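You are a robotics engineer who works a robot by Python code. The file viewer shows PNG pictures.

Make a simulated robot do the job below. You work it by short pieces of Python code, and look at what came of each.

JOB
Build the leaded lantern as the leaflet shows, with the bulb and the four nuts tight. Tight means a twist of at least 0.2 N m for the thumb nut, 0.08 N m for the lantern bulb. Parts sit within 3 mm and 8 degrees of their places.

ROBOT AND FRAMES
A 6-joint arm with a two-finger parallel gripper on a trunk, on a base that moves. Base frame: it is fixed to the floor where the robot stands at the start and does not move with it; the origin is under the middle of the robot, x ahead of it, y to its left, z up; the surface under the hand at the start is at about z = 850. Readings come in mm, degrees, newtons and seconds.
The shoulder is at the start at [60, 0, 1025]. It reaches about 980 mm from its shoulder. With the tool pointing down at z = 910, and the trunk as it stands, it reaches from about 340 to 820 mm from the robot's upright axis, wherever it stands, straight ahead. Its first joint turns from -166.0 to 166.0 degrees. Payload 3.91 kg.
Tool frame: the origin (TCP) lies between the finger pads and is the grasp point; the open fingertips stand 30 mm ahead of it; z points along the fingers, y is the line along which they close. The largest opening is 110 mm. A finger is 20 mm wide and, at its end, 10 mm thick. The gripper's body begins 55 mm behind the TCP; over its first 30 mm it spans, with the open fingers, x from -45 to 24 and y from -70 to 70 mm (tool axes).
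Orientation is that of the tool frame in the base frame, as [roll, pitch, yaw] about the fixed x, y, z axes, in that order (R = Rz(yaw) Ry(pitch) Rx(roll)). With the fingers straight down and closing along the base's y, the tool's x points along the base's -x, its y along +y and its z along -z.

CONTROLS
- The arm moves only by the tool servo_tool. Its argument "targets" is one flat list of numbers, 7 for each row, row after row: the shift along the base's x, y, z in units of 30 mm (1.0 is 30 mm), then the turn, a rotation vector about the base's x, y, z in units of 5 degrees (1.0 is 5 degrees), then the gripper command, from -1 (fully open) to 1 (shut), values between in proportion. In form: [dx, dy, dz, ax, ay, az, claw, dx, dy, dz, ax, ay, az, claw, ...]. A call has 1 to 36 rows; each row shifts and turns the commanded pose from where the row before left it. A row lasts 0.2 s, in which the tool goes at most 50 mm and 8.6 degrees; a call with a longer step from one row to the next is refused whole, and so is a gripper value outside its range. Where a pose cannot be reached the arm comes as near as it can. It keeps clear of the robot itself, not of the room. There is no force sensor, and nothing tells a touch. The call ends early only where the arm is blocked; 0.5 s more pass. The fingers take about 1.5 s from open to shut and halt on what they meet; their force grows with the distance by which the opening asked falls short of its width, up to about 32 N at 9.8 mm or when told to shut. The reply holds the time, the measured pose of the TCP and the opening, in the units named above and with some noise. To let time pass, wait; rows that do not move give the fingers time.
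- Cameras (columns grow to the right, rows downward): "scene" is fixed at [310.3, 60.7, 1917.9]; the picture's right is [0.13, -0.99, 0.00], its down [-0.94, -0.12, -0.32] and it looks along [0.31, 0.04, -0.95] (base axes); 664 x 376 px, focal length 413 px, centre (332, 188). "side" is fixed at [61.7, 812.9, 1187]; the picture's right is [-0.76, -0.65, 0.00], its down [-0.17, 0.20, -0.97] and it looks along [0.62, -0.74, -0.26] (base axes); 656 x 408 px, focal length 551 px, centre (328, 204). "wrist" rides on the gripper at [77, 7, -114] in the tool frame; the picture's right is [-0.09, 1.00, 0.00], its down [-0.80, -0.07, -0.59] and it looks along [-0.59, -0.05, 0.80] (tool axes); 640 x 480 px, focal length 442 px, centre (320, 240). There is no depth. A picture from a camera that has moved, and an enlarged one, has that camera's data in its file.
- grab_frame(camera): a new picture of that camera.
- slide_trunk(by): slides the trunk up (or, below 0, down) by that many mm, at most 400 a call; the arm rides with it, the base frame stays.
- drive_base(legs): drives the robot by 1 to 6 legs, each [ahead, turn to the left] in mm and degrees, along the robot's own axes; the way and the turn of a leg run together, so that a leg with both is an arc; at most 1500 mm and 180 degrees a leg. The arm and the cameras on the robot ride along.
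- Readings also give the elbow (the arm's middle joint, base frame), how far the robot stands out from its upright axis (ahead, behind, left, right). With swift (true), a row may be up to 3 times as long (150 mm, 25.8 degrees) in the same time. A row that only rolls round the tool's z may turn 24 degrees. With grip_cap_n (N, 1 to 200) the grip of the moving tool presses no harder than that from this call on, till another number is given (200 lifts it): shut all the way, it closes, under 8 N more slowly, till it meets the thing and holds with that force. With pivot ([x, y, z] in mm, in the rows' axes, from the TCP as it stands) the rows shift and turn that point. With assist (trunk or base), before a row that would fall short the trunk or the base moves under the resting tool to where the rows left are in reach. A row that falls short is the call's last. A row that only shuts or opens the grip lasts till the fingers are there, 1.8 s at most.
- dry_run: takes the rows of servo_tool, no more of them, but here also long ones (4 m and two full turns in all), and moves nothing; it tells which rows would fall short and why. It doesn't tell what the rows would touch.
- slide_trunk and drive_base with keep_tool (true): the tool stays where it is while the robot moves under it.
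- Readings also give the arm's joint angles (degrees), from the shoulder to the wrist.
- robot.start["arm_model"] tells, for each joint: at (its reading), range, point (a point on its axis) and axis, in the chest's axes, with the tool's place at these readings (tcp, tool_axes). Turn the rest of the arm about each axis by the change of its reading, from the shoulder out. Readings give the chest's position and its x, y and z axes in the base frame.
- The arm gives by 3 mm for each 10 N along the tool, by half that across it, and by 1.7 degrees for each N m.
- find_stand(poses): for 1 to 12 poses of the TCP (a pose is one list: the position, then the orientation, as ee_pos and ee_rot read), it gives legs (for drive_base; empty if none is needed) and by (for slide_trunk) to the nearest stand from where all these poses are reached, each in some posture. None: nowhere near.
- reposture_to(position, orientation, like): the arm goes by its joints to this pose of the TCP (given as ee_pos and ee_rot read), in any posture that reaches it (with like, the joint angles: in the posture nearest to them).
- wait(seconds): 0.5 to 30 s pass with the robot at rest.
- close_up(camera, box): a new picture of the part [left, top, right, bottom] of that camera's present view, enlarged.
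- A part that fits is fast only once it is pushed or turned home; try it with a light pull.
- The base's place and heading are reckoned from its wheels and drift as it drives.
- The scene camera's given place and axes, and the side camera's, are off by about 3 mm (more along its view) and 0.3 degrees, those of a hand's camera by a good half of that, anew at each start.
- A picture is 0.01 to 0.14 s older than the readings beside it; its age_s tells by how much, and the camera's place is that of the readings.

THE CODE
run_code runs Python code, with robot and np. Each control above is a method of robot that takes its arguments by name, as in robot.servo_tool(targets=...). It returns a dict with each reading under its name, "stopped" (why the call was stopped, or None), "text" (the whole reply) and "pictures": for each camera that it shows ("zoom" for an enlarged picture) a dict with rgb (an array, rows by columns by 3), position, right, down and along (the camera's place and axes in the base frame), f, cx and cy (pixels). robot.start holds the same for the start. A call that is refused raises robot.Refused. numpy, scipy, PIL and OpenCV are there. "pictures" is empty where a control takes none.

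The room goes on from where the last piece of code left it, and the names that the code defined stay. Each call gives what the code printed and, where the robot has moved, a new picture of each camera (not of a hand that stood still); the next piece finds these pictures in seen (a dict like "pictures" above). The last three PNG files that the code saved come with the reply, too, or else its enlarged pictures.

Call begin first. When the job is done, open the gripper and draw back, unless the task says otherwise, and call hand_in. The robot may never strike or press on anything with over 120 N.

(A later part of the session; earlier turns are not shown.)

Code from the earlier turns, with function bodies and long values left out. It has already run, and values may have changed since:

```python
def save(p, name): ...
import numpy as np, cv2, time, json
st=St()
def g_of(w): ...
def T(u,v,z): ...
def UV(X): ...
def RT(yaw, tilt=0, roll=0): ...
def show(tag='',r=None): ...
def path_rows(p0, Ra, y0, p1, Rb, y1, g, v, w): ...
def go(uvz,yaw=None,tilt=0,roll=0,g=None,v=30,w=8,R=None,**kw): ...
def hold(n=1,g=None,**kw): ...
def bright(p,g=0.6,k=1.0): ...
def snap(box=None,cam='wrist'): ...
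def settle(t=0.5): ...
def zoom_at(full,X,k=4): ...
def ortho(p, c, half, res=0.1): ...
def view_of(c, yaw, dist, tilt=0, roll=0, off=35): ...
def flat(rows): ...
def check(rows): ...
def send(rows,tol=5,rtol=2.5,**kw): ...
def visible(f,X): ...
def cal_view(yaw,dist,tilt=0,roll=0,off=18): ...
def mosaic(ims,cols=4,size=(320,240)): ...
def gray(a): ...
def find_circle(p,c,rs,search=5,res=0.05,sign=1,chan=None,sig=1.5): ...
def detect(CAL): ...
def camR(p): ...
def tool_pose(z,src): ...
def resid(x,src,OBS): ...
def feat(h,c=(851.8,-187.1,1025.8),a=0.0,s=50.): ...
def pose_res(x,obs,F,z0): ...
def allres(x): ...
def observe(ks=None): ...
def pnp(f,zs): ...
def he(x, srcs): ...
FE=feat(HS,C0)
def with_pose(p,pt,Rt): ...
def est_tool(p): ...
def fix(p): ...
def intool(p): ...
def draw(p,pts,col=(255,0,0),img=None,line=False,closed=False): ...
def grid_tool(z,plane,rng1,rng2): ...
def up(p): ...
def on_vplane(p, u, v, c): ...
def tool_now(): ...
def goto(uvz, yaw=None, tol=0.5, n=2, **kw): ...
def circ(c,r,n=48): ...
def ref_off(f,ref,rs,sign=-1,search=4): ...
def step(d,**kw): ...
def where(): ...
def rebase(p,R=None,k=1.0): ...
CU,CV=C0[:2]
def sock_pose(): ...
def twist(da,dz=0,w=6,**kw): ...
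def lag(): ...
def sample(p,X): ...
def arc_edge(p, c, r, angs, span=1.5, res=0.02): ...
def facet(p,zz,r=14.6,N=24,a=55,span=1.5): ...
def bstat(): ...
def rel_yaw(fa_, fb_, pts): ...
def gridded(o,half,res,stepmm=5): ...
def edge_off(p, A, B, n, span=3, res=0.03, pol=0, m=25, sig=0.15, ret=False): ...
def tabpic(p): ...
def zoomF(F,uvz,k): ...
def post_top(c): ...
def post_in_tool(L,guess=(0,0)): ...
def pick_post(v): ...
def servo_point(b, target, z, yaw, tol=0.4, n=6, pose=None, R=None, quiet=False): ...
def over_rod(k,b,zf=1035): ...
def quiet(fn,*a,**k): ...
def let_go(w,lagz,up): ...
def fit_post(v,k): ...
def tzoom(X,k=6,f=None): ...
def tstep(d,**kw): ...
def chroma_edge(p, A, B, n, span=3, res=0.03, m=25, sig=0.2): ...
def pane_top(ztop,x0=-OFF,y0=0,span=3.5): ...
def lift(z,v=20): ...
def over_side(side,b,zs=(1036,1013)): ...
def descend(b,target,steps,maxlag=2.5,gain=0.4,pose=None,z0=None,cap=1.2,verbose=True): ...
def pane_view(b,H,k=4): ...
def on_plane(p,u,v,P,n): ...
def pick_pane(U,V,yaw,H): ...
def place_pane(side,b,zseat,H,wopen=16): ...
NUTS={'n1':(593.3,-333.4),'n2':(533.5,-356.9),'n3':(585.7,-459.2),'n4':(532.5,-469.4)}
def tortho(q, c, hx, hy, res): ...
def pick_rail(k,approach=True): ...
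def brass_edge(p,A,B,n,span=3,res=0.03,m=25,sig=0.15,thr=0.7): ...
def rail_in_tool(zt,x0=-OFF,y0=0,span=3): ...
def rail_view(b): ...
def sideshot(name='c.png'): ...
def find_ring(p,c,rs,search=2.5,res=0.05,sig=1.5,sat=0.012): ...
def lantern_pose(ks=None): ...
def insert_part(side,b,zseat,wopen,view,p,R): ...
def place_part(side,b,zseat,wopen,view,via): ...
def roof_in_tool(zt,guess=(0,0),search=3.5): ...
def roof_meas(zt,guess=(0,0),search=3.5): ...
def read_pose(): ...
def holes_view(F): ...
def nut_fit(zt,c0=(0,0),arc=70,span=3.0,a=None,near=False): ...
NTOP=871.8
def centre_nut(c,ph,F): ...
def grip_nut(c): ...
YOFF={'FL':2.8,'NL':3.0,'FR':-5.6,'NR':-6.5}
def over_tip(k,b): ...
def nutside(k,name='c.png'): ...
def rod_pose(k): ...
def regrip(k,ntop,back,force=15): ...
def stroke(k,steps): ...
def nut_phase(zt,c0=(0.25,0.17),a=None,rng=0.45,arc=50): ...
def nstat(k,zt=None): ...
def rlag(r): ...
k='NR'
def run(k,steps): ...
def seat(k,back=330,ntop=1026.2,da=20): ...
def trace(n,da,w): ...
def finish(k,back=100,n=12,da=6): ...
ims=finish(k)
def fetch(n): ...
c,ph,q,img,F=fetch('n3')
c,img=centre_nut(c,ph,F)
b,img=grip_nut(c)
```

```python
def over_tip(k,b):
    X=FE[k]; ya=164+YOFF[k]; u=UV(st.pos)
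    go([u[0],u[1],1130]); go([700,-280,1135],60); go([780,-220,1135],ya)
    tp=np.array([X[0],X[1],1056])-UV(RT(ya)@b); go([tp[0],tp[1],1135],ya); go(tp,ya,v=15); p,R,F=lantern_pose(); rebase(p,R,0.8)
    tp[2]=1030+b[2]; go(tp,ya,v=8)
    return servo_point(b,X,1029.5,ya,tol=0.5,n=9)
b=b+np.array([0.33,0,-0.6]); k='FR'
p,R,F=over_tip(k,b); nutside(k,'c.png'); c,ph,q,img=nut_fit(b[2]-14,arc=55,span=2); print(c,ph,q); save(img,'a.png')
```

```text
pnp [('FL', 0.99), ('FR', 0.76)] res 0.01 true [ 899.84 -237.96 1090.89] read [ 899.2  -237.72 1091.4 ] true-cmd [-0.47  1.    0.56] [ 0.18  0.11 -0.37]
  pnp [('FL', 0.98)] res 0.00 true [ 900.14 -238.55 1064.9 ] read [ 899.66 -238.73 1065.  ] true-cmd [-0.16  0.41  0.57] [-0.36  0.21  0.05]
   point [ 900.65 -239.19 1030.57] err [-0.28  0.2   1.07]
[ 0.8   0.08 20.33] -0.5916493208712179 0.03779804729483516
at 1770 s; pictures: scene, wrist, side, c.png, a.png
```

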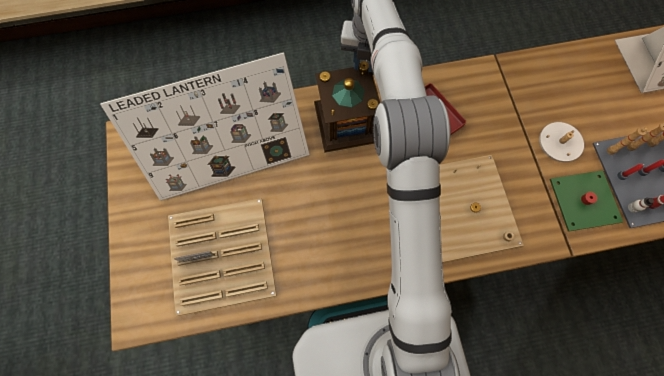

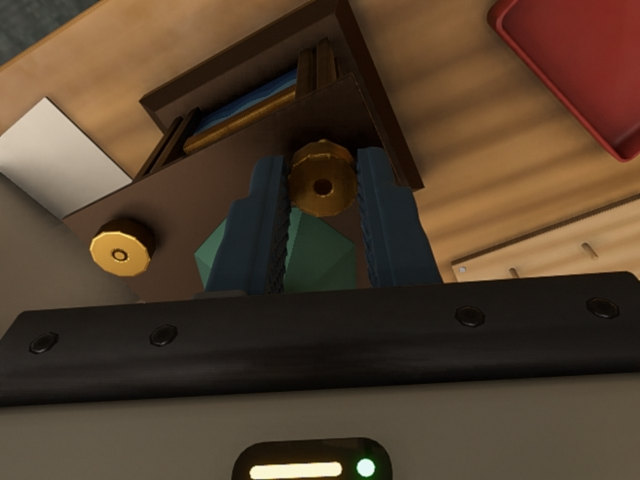

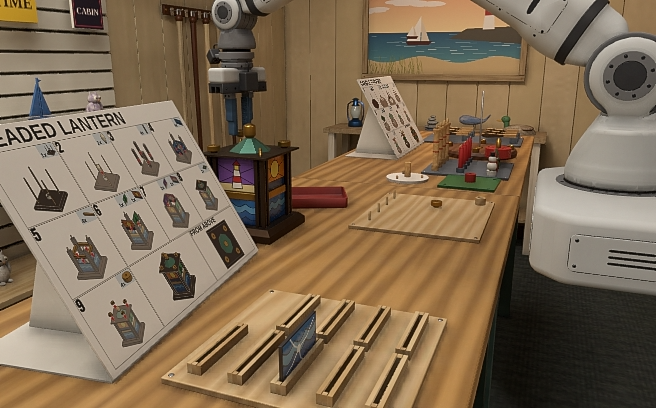

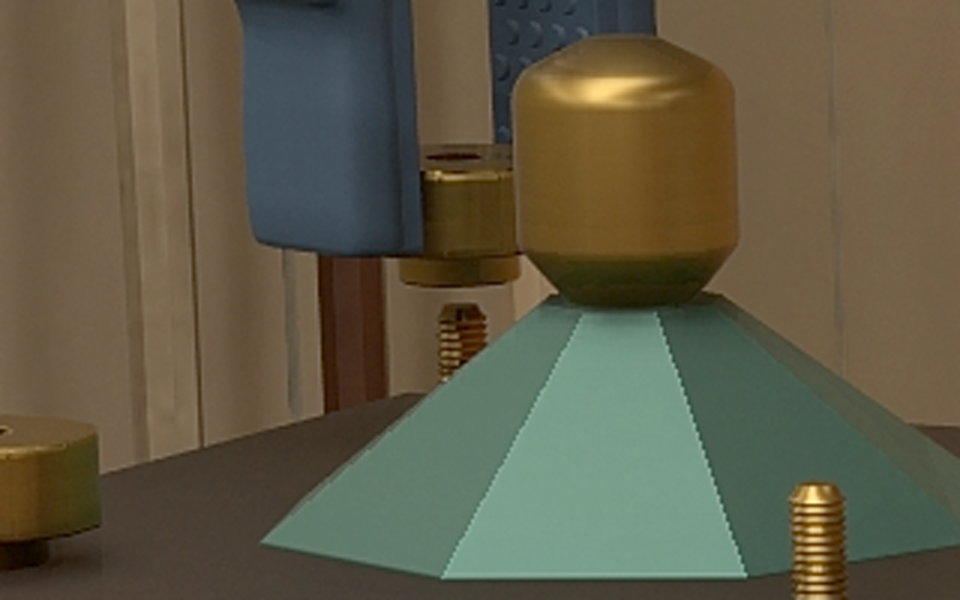

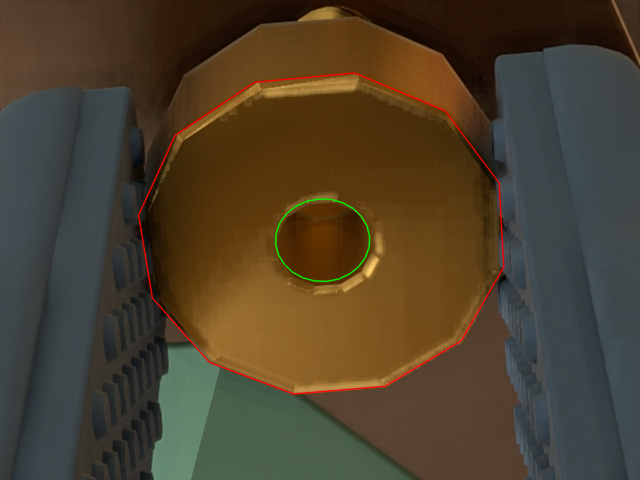

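```python
ok,p,R,F=descend(b,FE[k],[2.5]+[1.5]*11,z0=np.clip(p[2]-st.pos[2],-1.5,1.5)*0.7,maxlag=1.9,gain=0.3,cap=0.6); nutside(k,'c.png'); save(nut_fit(b[2]-14,arc=55,span=2)[3],'a.png')
```

```text
z 1027.2 err [-0.54 -0.07] lag -0.7 true-cmd [-0.41  0.13] rot [-0.33  0.21  0.08] 1
   z 1025.8 err [-0.07 -0.26] lag -0.6 true-cmd [-0.13 -0.08] rot [-0.3   0.17  0.03] 1
   z 1025.3 err [ 0.21 -0.26] lag 0.4 true-cmd [ 0.15 -0.09] rot [-0.3   0.17  0.03] 1
   z 1024.0 err [-0.33 -0.15] lag 0.6 true-cmd [-0.35  0.08] rot [-0.39  0.23  0.09] 1
   z 1022.4 err [-0.03 -0.07] lag 0.5 true-cmd [-0.06  0.14] rot [-0.34  0.21  0.11] 1
   z 1020.9 err [ 0.22 -0.2 ] lag 0.5 true-cmd [ 0.16 -0.02] rot [-0.29  0.17  0.07] 1
   z 1019.0 err [0.34 0.17] lag 0.1 true-cmd [0.31 0.35] rot [-0.3   0.24  0.08] 1
   z 1017.0 err [ 0.14 -0.14] lag -0.4 true-cmd [0.06 0.08] rot [-0.38  0.14  0.03] 1
   z 1017.0 err [-0.1  -0.08] lag 1.1 true-cmd [-0.2   0.14] rot [-0.37  0.1  -0.03] 1
   z 1017.1 err [-0.09 -0.07] lag 2.7 true-cmd [-0.26  0.16] rot [-0.39 -0.02 -0.01] 1
   resistance
at 1781 s; pictures: scene, wrist, side, c.png, a.png
```

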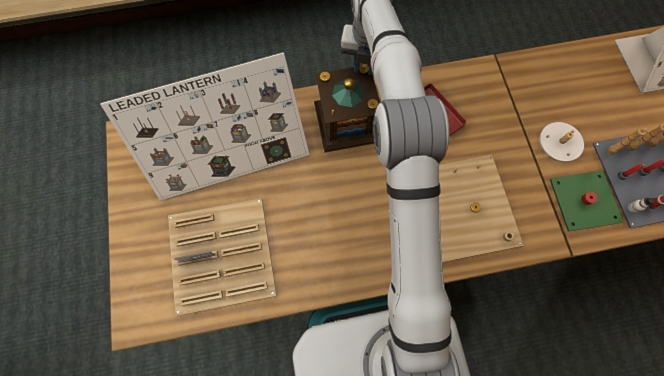

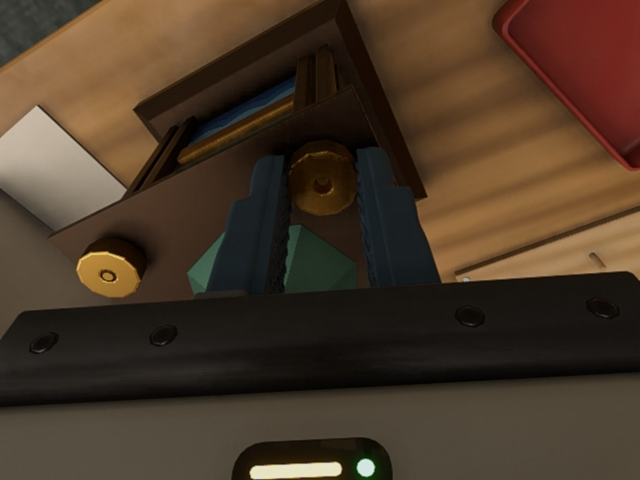

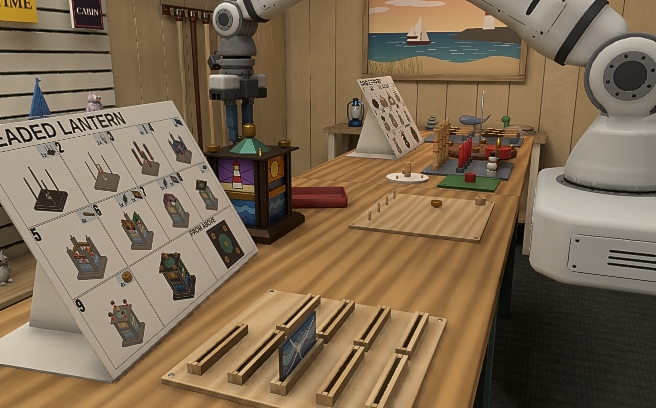

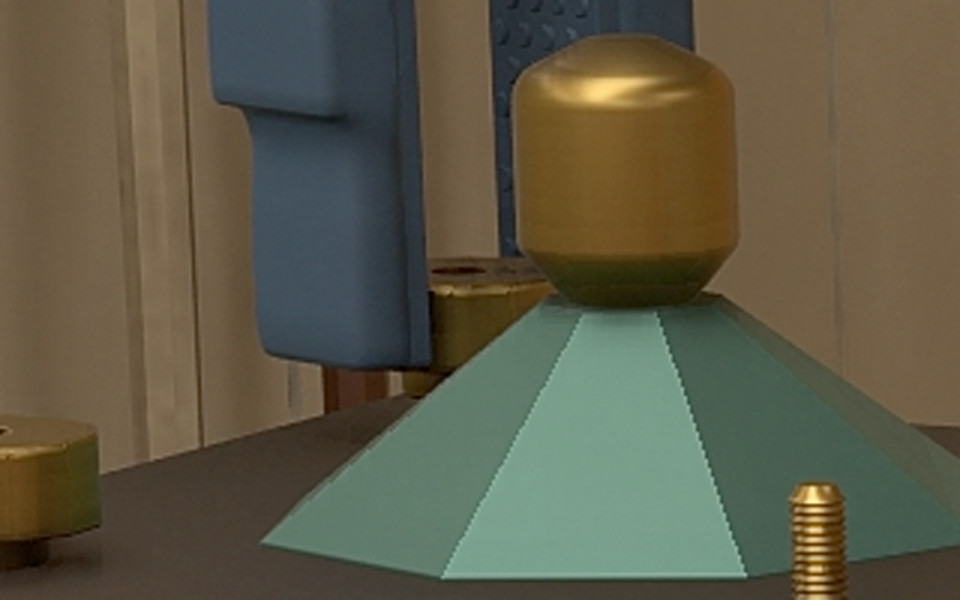

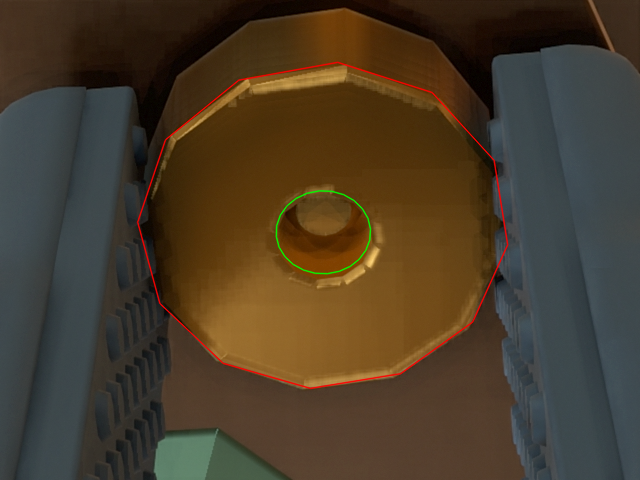

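```python
st.nzt=b[2]-14+0.5; st.nc=(1.0,0.13); step([0,0,0.8],tol=9)
p,ph,img=run(k,[45]); regrip(k,1030.3,45); st.nc=(0.2,0.14); step([0,0,-1.2],tol=9)
p,ph,img=nstat(k); save(img,'b.png'); p,ph,img=run(k,[40,70,110,110]); save(img,'a.png'); nutside(k,'c.png')
```

```text
yaw  113.4 tool-rod [ 0.    1.08 24.24] m-c [0.47 0.67 1.59] lag [-0.21 -0.03  0.41] nut [1.43 0.04] ph -7.5 q 0.019 | ph2 -6.0 q2 1.31 w 23.6
yaw  158.4 tool-rod [-0.15  0.35 22.6 ] m-c [-0.4   0.07  1.47] lag [-0.18  0.06  0.02] nut [1.06 0.18] ph 7.4 q 0.037 | ph2 8.5 q2 1.39 w 23.4
yaw  118.4 tool-rod [-0.07  1.05 22.3 ] m-c [-0.32  0.78  1.28] lag [-0.08  0.3   0.04] nut [0.86 0.04] ph 7.3 q 0.017 | ph2 7.5 q2 1.38 w 23.4
yaw   48.4 tool-rod [ 1.38  0.22 22.22] m-c [ 1.14 -0.05  1.39] lag [ 0.12  0.44 -0.14] nut [0.94 0.27] ph 7.1 q 0.037 | ph2 8.5 q2 1.39 w 23.4
yaw  -61.6 tool-rod [-0.69 -0.97 22.18] m-c [-0.94 -1.24  1.66] lag [ 0.36 -0.34  0.25] nut [1.09 0.14] ph 6.8 q 0.018 | ph2 8.5 q2 1.28 w 23.4
yaw -171.6 tool-rod [-1.15  0.09 21.87] m-c [-1.39 -0.18  1.65] lag [-0.27 -0.05 -0.2 ] nut [1.02 0.09] ph 7.4 q 0.038 | ph2 8.0 q2 1.33 w 23.4
at 1805 s; pictures: scene, wrist, side, b.png, a.png, c.png
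```

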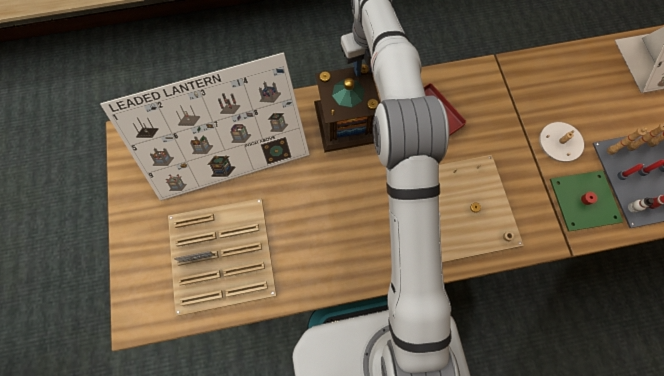

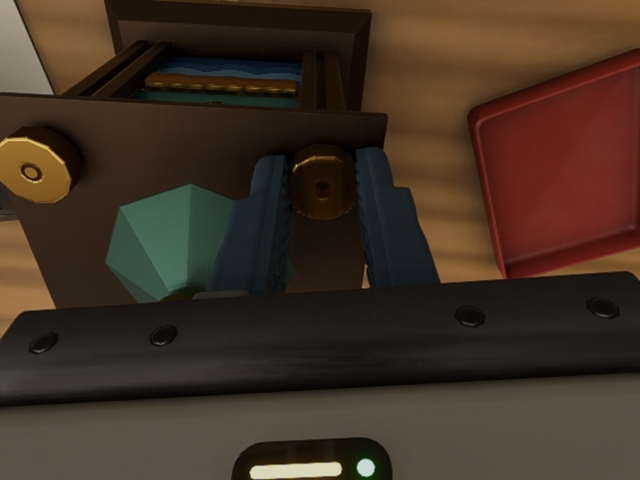

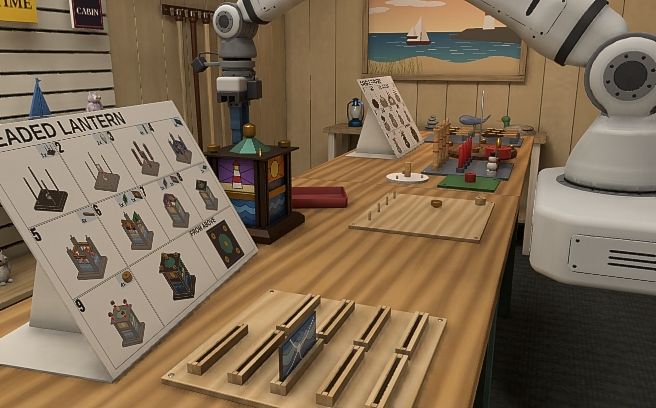

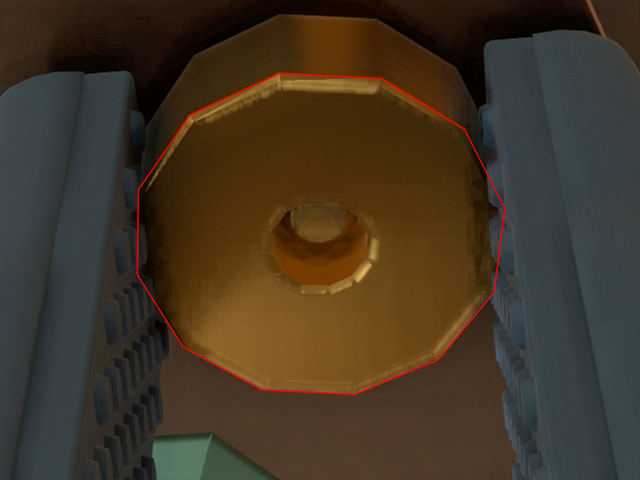

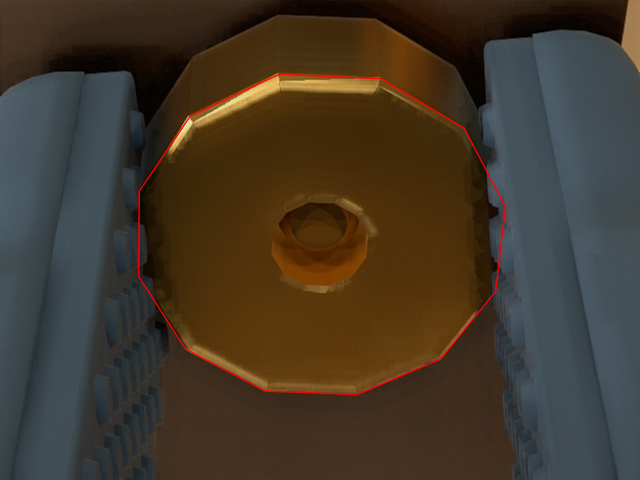

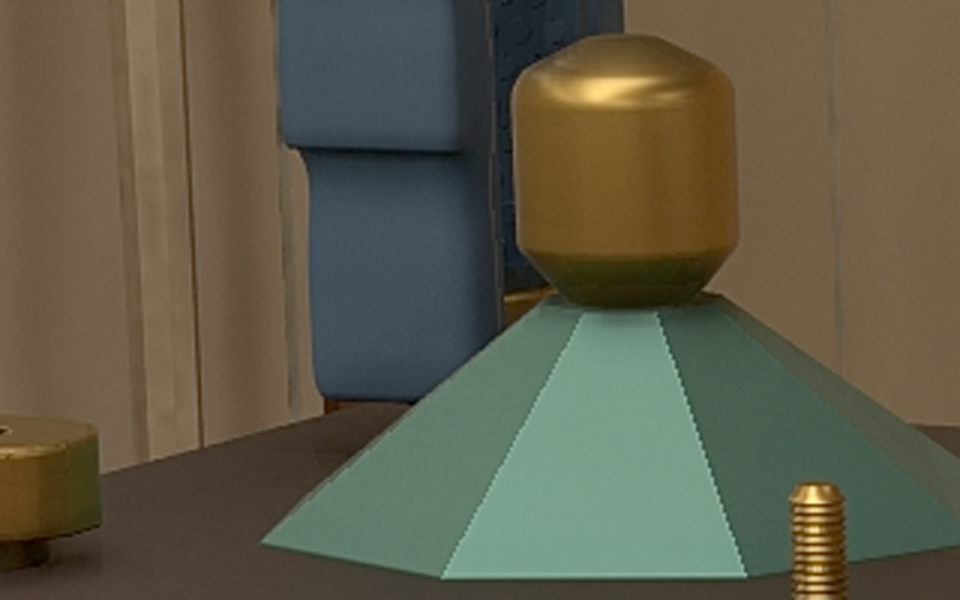

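```python
ntop=1030.2-1.0; ims=[]
for s in range(3):
    regrip(k,ntop,330); st.nc=(0.2,0.14); p,ph,img=nstat(k); p,ph,img=run(k,[100,115,115]); ntop-=0.95; ims.append(img); print()
nutside(k,'c.png'); save(mosaic(ims),'a.png')
```

```text
yaw  158.4 tool-rod [ 0.13  0.13 23.11] m-c [0.13 0.09 1.24] lag [-0.16  0.15 -0.2 ] nut [-0.29  0.13] ph 6.7 q 0.025 | ph2 7.5 q2 1.41 w 25.0
yaw   58.4 tool-rod [-0.12 -0.66 22.45] m-c [-0.12 -0.7   0.86] lag [ 0.27  0.04 -0.05] nut [-1.41  0.31] ph 2.3 q 0.025 | ph2 2.5 q2 1.34 w 24.5
yaw  -56.6 tool-rod [-0.32  0.05 21.89] m-c [-0.33  0.01  0.62] lag [ 0.18  0.02 -0.23] nut [-0.47  0.14] ph -8.1 q 0.034 | ph2 -7.0 q2 1.24 w 23.4
yaw -171.6 tool-rod [-0.46  0.56 21.79] m-c [-0.46  0.52  0.84] lag [ 0.09 -0.21 -0.31] nut [-0.    0.67] ph -7.9 q 0.052 | ph2 -7.5 q2 1.33 w 23.4

yaw  158.4 tool-rod [ 0.05  0.57 21.62] m-c [0.03 0.57 0.47] lag [-0.34  0.08 -0.09] nut [0.48 0.19] ph -7.9 q 0.040 | ph2 -7.0 q2 1.38 w 25.1
yaw   58.4 tool-rod [ 0.37 -0.11 21.12] m-c [ 0.34 -0.11  0.26] lag [ 0.06 -0.06  0.06] nut [0.34 0.36] ph -7.8 q 0.018 | ph2 -7.0 q2 1.38 w 24.6
yaw  -56.6 tool-rod [-0.65  0.69 20.55] m-c [-0.68  0.69  0.01] lag [ 0.48 -0.01 -0.23] nut [0.07 0.2 ] ph -11.1 q 0.038 | ph2 -9.0 q2 1.21 w 24.5
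yaw -171.6 tool-rod [-1.39  0.02 21.5 ] m-c [-1.41  0.03  1.27] lag [-0.16  0.12 -0.51] nut [1.84 0.1 ] ph 7.6 q 0.037 | ph2 8.0 q2 1.34 w 23.5

yaw  158.4 tool-rod [ 0.47  0.27 20.76] m-c [0.45 0.23 0.48] lag [-0.35  0.11 -0.39] nut [-0.25  0.14] ph 6.8 q 0.033 | ph2 8.0 q2 1.36 w 24.9
yaw   58.4 tool-rod [ 0.02  0.18 19.97] m-c [ 0.    0.14 -0.04] lag [-0.02  0.21 -0.08] nut [-0.41  0.33] ph 7.2 q 0.020 | ph2 7.5 q2 1.33 w 24.7
yaw  -56.6 tool-rod [-0.2  -0.14 19.86] m-c [-0.21 -0.19  0.18] lag [ 0.26  0.17 -0.08] nut [-0.18  0.14] ph 6.8 q 0.021 | ph2 8.5 q2 1.25 w 24.7
yaw -171.6 tool-rod [ 0.34  0.08 20.31] m-c [0.32 0.03 0.94] lag [-0.04 -0.41 -0.44] nut [-0.09  0.08] ph 5.3 q 0.025 | ph2 5.5 q2 1.33 w 24.6
at 1875 s; pictures: scene, wrist, side, c.png, a.png
```

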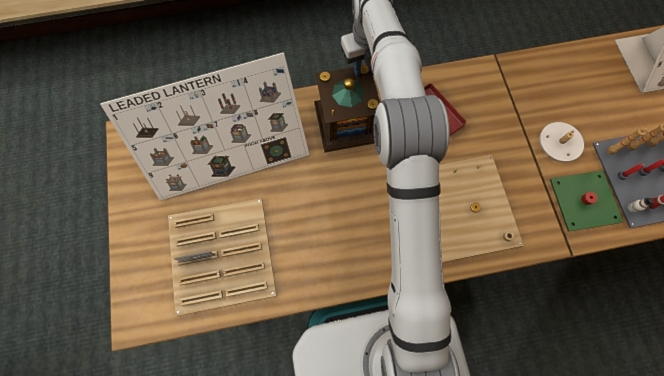

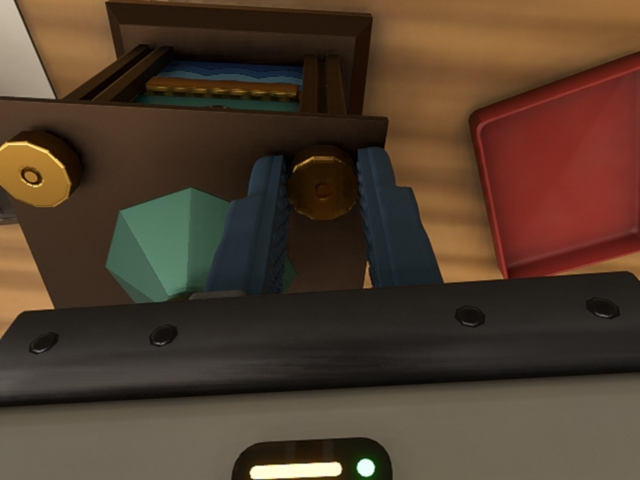

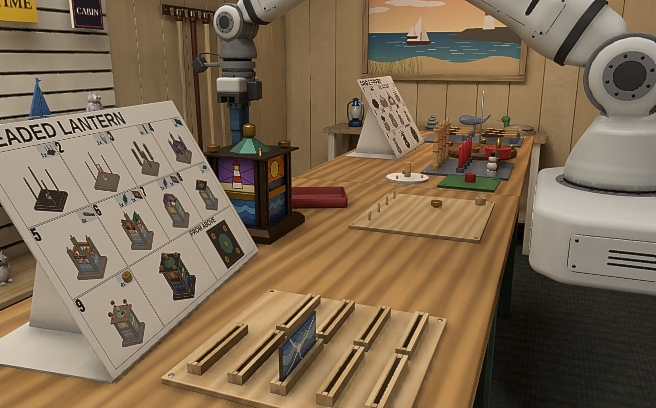

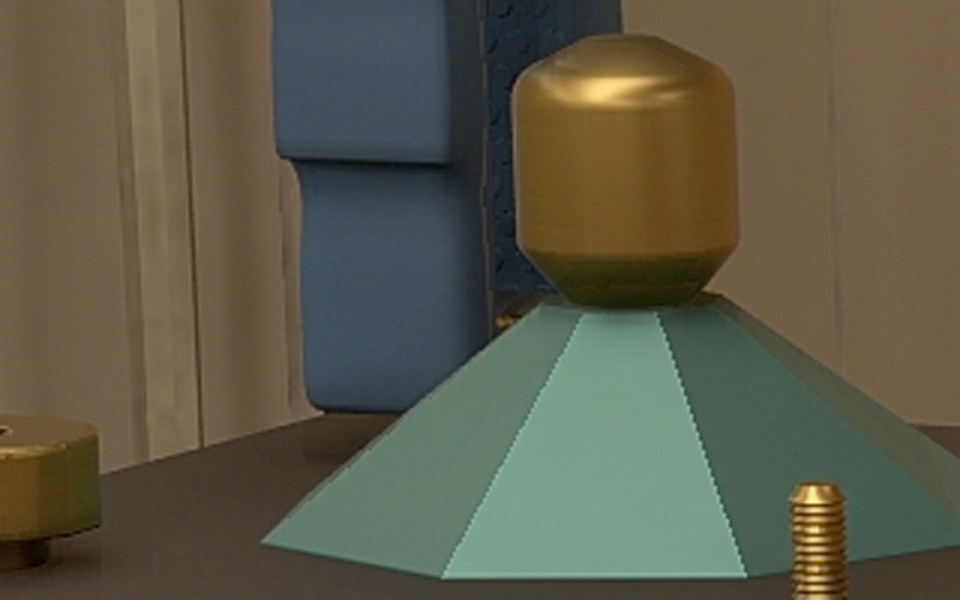

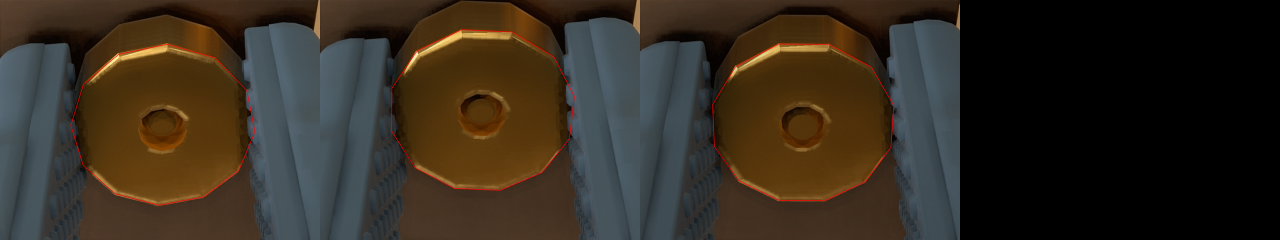

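```python
ok,ims=seat(k); save(mosaic(ims[-8:]),'a.png'); print(ok)
```

```text
yaw  158.4 tool-rod [-0.11 -0.13 18.8 ] m-c [-0.19 -0.2  -0.37] lag [-0.54  0.07 -0.22] nut [-0.4   0.18] ph 5.3 q 0.035 | ph2 6.0 q2 1.39 w 24.6
yaw  138.4 tool-rod [-0.16 -0.6  19.23] m-c [-0.24 -0.67  0.11] lag [-0.2   0.27 -0.32] nut [-0.52 -0.01] ph 4.4 q 0.026 | ph2 6.0 q2 1.36 w 24.6
yaw  118.4 tool-rod [ 0.08 -0.99 18.87] m-c [ 0.   -1.06 -0.21] lag [-0.06  0.29 -0.17] nut [-0.59  0.05] ph 5.3 q 0.015 | ph2 6.5 q2 1.37 w 24.6
yaw   98.4 tool-rod [-0.51 -0.64 19.12] m-c [-0.58 -0.71  0.08] lag [ 0.05  0.36 -0.11] nut [-0.6   0.14] ph 5.7 q 0.015 | ph2 6.0 q2 1.31 w 24.6
yaw   78.4 tool-rod [ 0.05 -0.99 19.43] m-c [-0.03 -1.06  0.44] lag [ 0.05  0.37 -0.31] nut [-0.58  0.25] ph 5.8 q 0.019 | ph2 6.5 q2 1.33 w 24.6
yaw   58.4 tool-rod [-0.13 -0.85 18.98] m-c [-0.21 -0.92  0.03] lag [ 0.2  0.3 -0.5] nut [-0.53  0.33] ph 5.5 q 0.021 | ph2 6.5 q2 1.36 w 24.6
yaw   38.4 tool-rod [-0.52 -0.76 19.2 ] m-c [-0.59 -0.83  0.3 ] lag [ 0.23  0.3  -0.51] nut [-0.41  0.23] ph 5.0 q 0.046 | ph2 6.5 q2 1.36 w 24.6
yaw   18.4 tool-rod [-0.37 -0.88 18.68] m-c [-0.45 -0.95 -0.17] lag [ 0.33  0.35 -0.25] nut [-0.43  0.04] ph 4.5 q 0.023 | ph2 6.5 q2 1.35 w 24.6
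yaw   -1.6 tool-rod [-0.59 -0.84 18.61] m-c [-0.66 -0.91 -0.2 ] lag [ 0.45  0.12 -0.21] nut [-0.41  0.12] ph 4.8 q 0.049 | ph2 6.5 q2 1.28 w 24.6
yaw  -21.6 tool-rod [-0.9  -1.19 19.01] m-c [-0.98 -1.26  0.24] lag [ 0.58  0.03 -0.07] nut [-0.4   0.25] ph 5.7 q 0.039 | ph2 6.5 q2 1.25 w 24.6
yaw  -41.6 tool-rod [-1.29 -0.36 18.61] m-c [-1.36 -0.44 -0.11] lag [ 0.28  0.16 -0.41] nut [ 0.28 -0.56] ph 5.8 q 0.038 | ph2 6.5 q2 1.11 w 24.6
yaw  -61.6 tool-rod [-0.64 -0.74 18.6 ] m-c [-0.72 -0.82 -0.07] lag [ 0.25  0.01 -0.05] nut [-0.27  0.15] ph 5.5 q 0.020 | ph2 7.5 q2 1.25 w 24.6
yaw  -81.6 tool-rod [-0.52 -0.32 18.91] m-c [-0.6  -0.39  0.28] lag [ 0.29 -0.14 -0.31] nut [-0.28  0.13] ph 5.4 q 0.020 | ph2 5.5 q2 1.19 w 24.6
yaw -101.6 tool-rod [-0.25  0.08 19.48] m-c [-0.33  0.01  0.89] lag [ 0.24 -0.08 -0.26] nut [-0.04  0.16] ph -5.0 q 0.025 | ph2 -4.5 q2 1.18 w 25.1
yaw -121.6 tool-rod [-0.72 -0.44 19.18] m-c [-0.79 -0.51  0.63] lag [ 0.17 -0.12 -0.01] nut [-0.    0.17] ph 7.1 q 0.029 | ph2 8.0 q2 1.20 w 23.0
slips after 280
True
at 1907 s; pictures: scene, wrist, side, a.png
```

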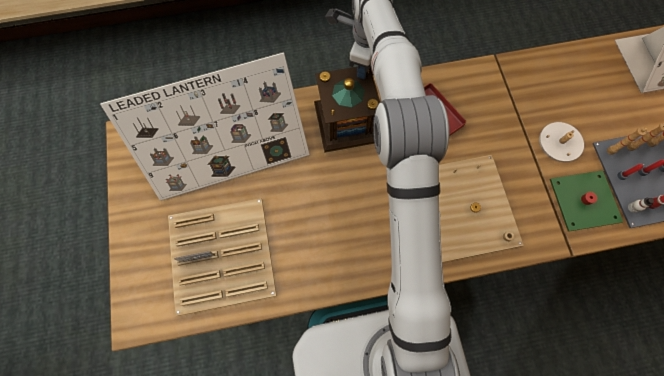

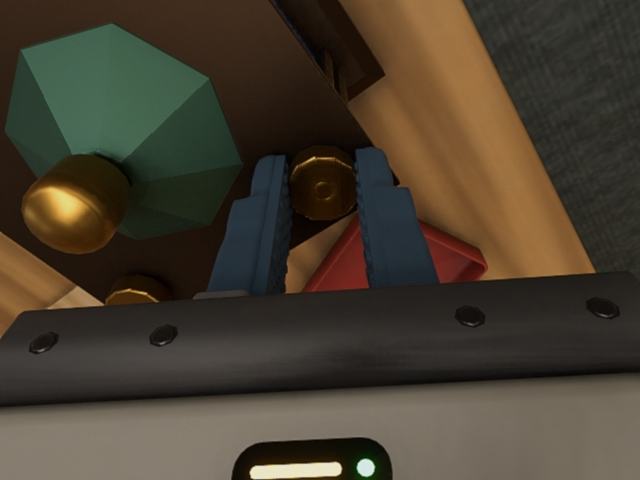

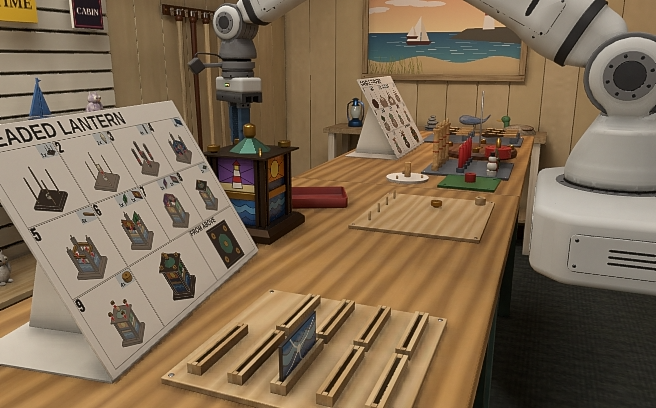

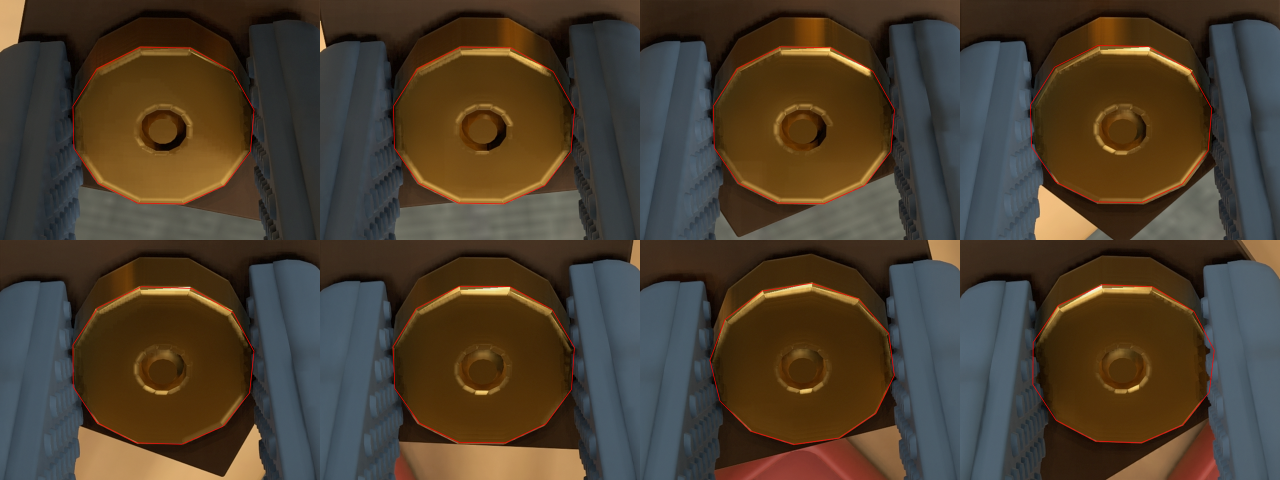

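```python
ims=finish(k,back=120,n=16); save(mosaic(ims),'a.png'); nutside(k,'c.png')
```

```text
yaw   -1.6 tool-rod [-0.43 -0.28 19.18] m-c [-0.96 -0.26  1.22] lag [ 0.16  0.08 -0.42] nut [-0.92  0.07] ph 6.0 q 0.041 | ph2 7.5 q2 1.23 w 24.8
yaw  -97.6 tool-rod [ 0.64  0.87 19.76] m-c [0.11 0.89 1.8 ] lag [-0.08 -0.   -0.11] nut [0.05 0.15] ph 4.0 q 0.020 | ph2 5.5 q2 1.20 w 23.4
width [24.7 24.7 24.4 24.3 23.2 23.4 23.4 23.4 23.4 23.4 23.4 23.3 23.3 23.3 23.3 23.4]
torque [0.25 0.07 0.25 0.1  0.07 0.28 0.16 0.22 0.28 0.25 0.22 0.28 0.31 0.34 0.4  0.46] baseline sd 0.05
nut turned further (mod 30): 2.5
at 1958 s; pictures: scene, wrist, side, a.png, c.png
```

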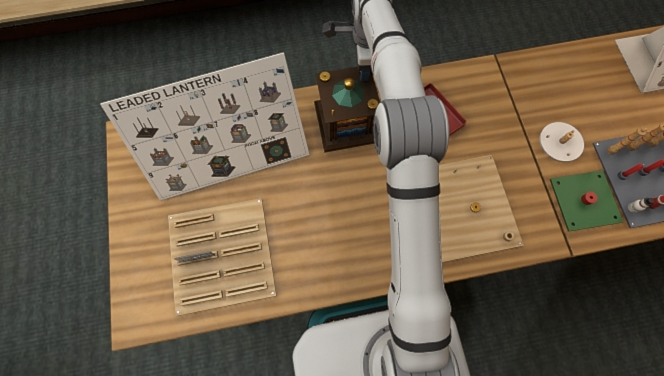

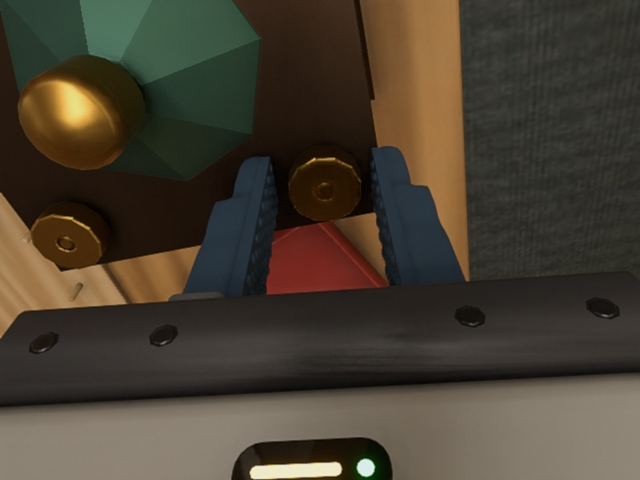

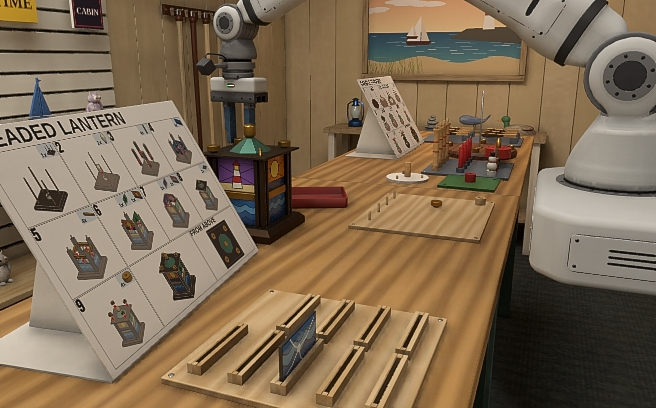

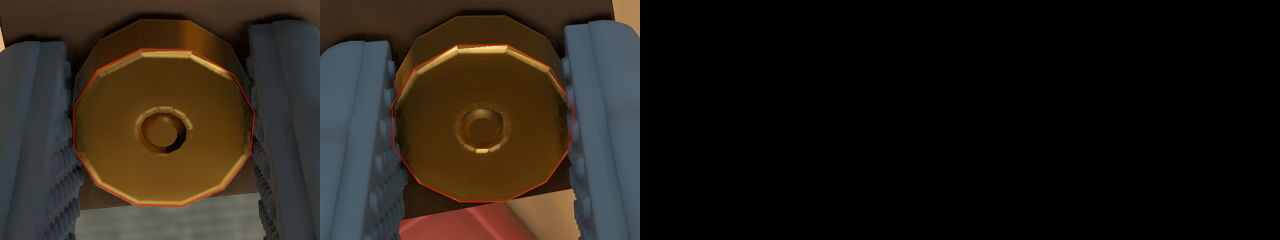

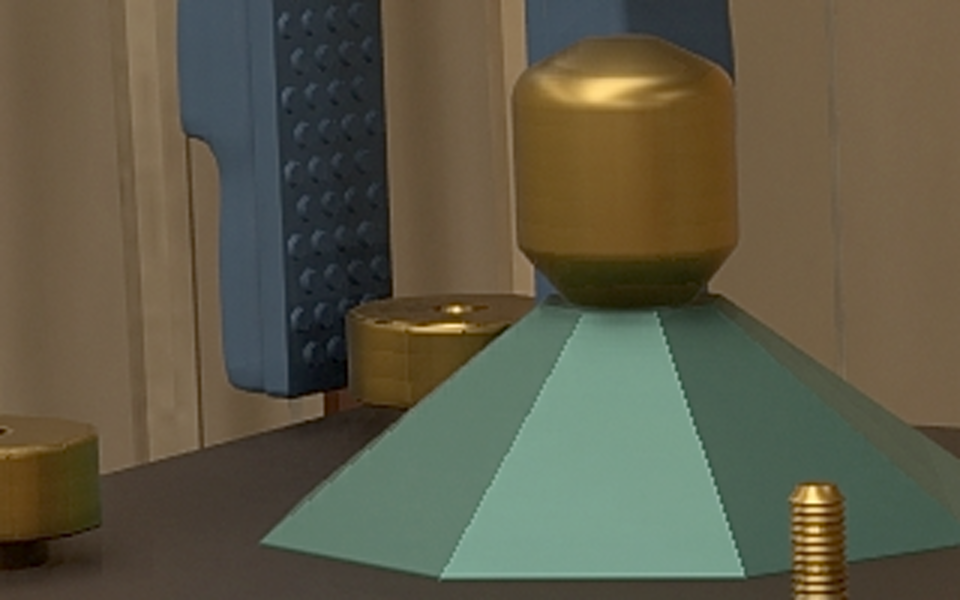

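```python
import linecache
ks=[x for x in linecache.cache if not x.startswith('/') ]
print(len(ks),ks[:3],ks[-3:])
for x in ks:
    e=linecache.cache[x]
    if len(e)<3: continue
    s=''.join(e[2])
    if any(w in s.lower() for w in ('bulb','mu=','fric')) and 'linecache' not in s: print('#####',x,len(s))
```

```text
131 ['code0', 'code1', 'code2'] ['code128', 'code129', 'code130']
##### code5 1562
at 1958 s; pictures: none, as the robot has not moved
```

```python
p,R,F=rod_pose(k); rebase(p,k=0.7); go([FE[k][0],FE[k][1],1050.5],v=6); p,R,F=rod_pose(k); print(p-FE[k],p-UV(st.pos)); off=p[2]-st.pos[2]
hold(1,g=1.0,grip_cap_n=8); hold(5); p,R,F=rod_pose(k); print('grip',p-FE[k],p-UV(st.pos),st.last['gripper_width'])
for i in range(8):
    r=step([0,0,-1.2],tol=9); p,R,F=rod_pose(k); print('cmd %.1f'%st.pos[2],'reply %.1f'%r['ee_pos'][2],'later %.2f'%p[2],'dz %.1f'%(p[2]-st.pos[2]),st.last['gripper_width'])
    if p[2]<1047 or st.pos[2]<1042.5: break
step([0,0,p[2]-st.pos[2]-0.3],tol=9); p,R,F=rod_pose(k); print('unloaded',p-FE[k],p-UV(st.pos))
hold(1,g=g_of(34),tol=9); hold(2,tol=9); p,R,F=rod_pose(k); print('open',p-FE[k],p-UV(st.pos))
```

```text
[-0.44 -0.41 24.06] [-0.44 -0.41 -0.09]
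grip [-0.11 -0.24 23.99] [-0.11 -0.24 -0.16] 23.8
cmd 1049.3 reply 1049.7 later 1050.31 dz 1.0 23.8
cmd 1048.1 reply 1049.7 later 1050.29 dz 2.2 23.8
cmd 1046.9 reply 1049.7 later 1050.23 dz 3.3 23.8
cmd 1045.7 reply 1049.6 later 1050.25 dz 4.5 23.8
cmd 1044.5 reply 1049.6 later 1050.00 dz 5.5 24.3
cmd 1043.3 reply 1048.6 later 1048.84 dz 5.5 23.9
cmd 1042.1 reply 1048.4 later 1047.95 dz 5.9 23.8
unloaded [-0.03 -0.17 21.42] [-0.03 -0.17  0.11]
open [ 0.58 -0.22 22.31] [ 0.58 -0.22  1.01]
at 1974 s; pictures: scene, wrist, side, 6088_zoom.png, 6093_zoom.png, 6094_zoom.png
```

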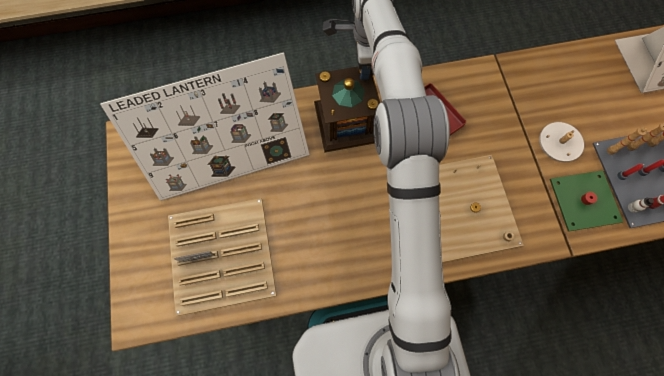

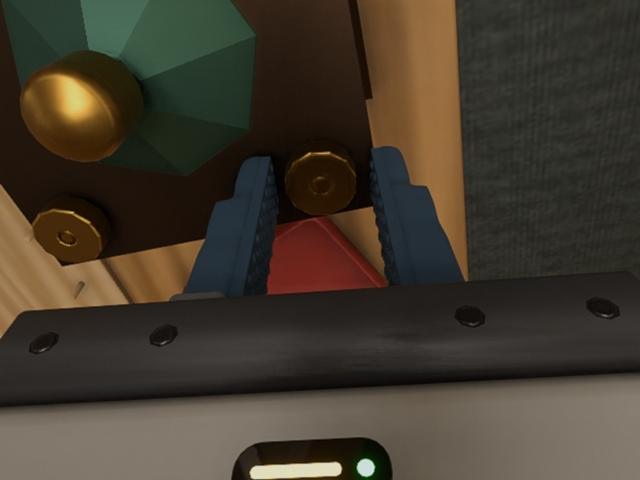

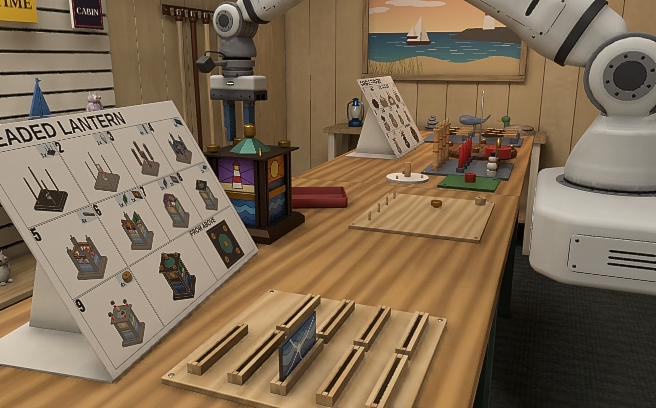

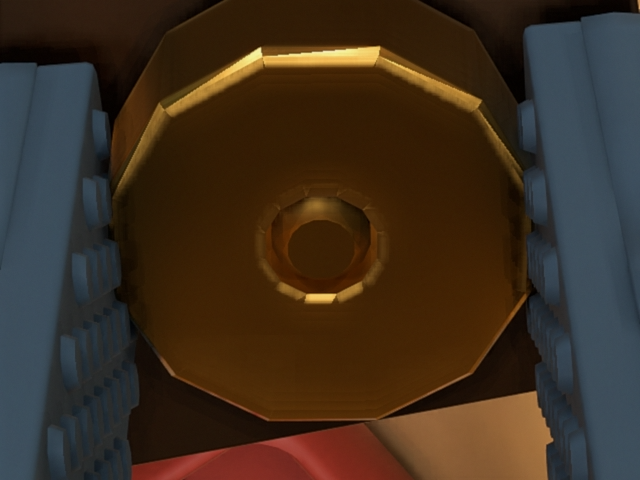

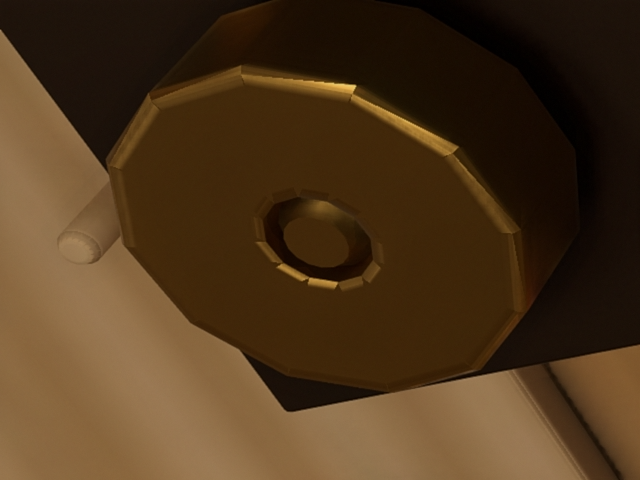

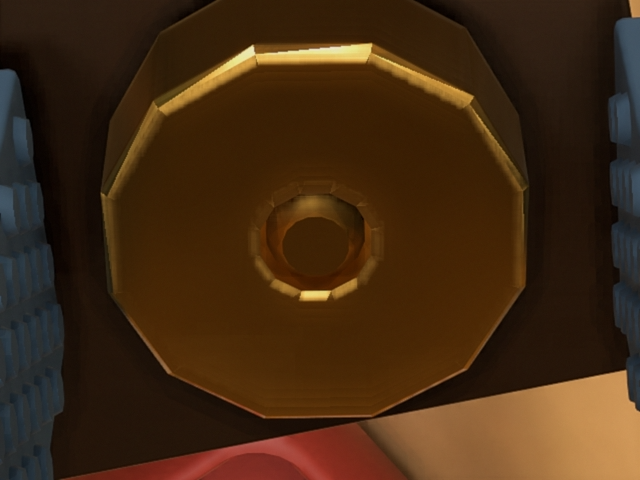

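```python
u=UV(st.pos); go([u[0],u[1],u[2]+22],v=8); go([u[0],u[1],1125],v=20)
go([CU,CV,1125],40,g=g_of(40)); p,R,F=lantern_pose(); rebase(p,R,0.7)
go([CU,CV,1100],40,v=12); go([CU,CV,1075],40,v=8)
p,R,F=servo_point(np.zeros(3),[CU,CV],1075,40,tol=0.5,n=5)
save(bright(tzoom([0,0,15],4),.8),'a.png'); D=snap(cam='side'); save(bright(zoom_at(D,T(CU,CV,1055),5),.7),'c.png')
```

```text
pnp [('NL', 0.99), ('FL', 0.98), ('FR', 0.98)] res 0.01 true [ 851.87 -190.48 1124.35] read [ 852.14 -190.67 1125.14] true-cmd [ 0.95 -1.1  -0.65] [ 0.11  0.13 -0.33]
  pnp [('NL', 0.99), ('FR', 0.98)] res 0.01 true [ 851.23 -189.96 1076.01] read [ 851.11 -189.93 1076.47] true-cmd [ 0.3  -0.58  1.01] [ 0.09  0.08 -0.41]
   point [ 851.23 -189.96 1076.01] err [ 0.3  -0.58  1.01]
  pnp [('NL', 0.99), ('FR', 0.98)] res 0.01 true [ 850.82 -188.82 1074.65] read [ 850.97 -189.35 1074.61] true-cmd [0.15 0.08 0.51] [ 0.11  0.13 -0.39]
   point [ 850.82 -188.82 1074.65] err [-0.11  0.57 -0.35]
  pnp [('NL', 0.99), ('FR', 0.98)] res 0.01 true [ 851.16 -188.7  1074.95] read [ 850.65 -187.98 1075.06] true-cmd [0.4  0.68 0.51] [ 0.02  0.07 -0.46]
   point [ 851.16 -188.7  1074.95] err [ 0.23  0.68 -0.05]
  pnp [('NL', 0.99), ('FR', 0.98)] res 0.01 true [ 851.16 -188.81 1074.96] read [ 851.12 -188.79 1075.17] true-cmd [0.59 1.15 0.48] [ 0.06  0.05 -0.44]
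   point [ 851.16 -188.81 1074.96] err [ 0.23  0.57 -0.04]
  pnp [('NL', 0.98), ('FR', 0.98)] res 0.01 true [ 851.46 -189.86 1075.39] read [ 851.61 -190.33 1075.88] true-cmd [1.09 0.59 0.88] [ 0.09  0.07 -0.41]
   point [ 851.46 -189.86 1075.39] err [ 0.53 -0.47  0.39]
at 1987 s; pictures: scene, wrist, side, a.png, c.png
```

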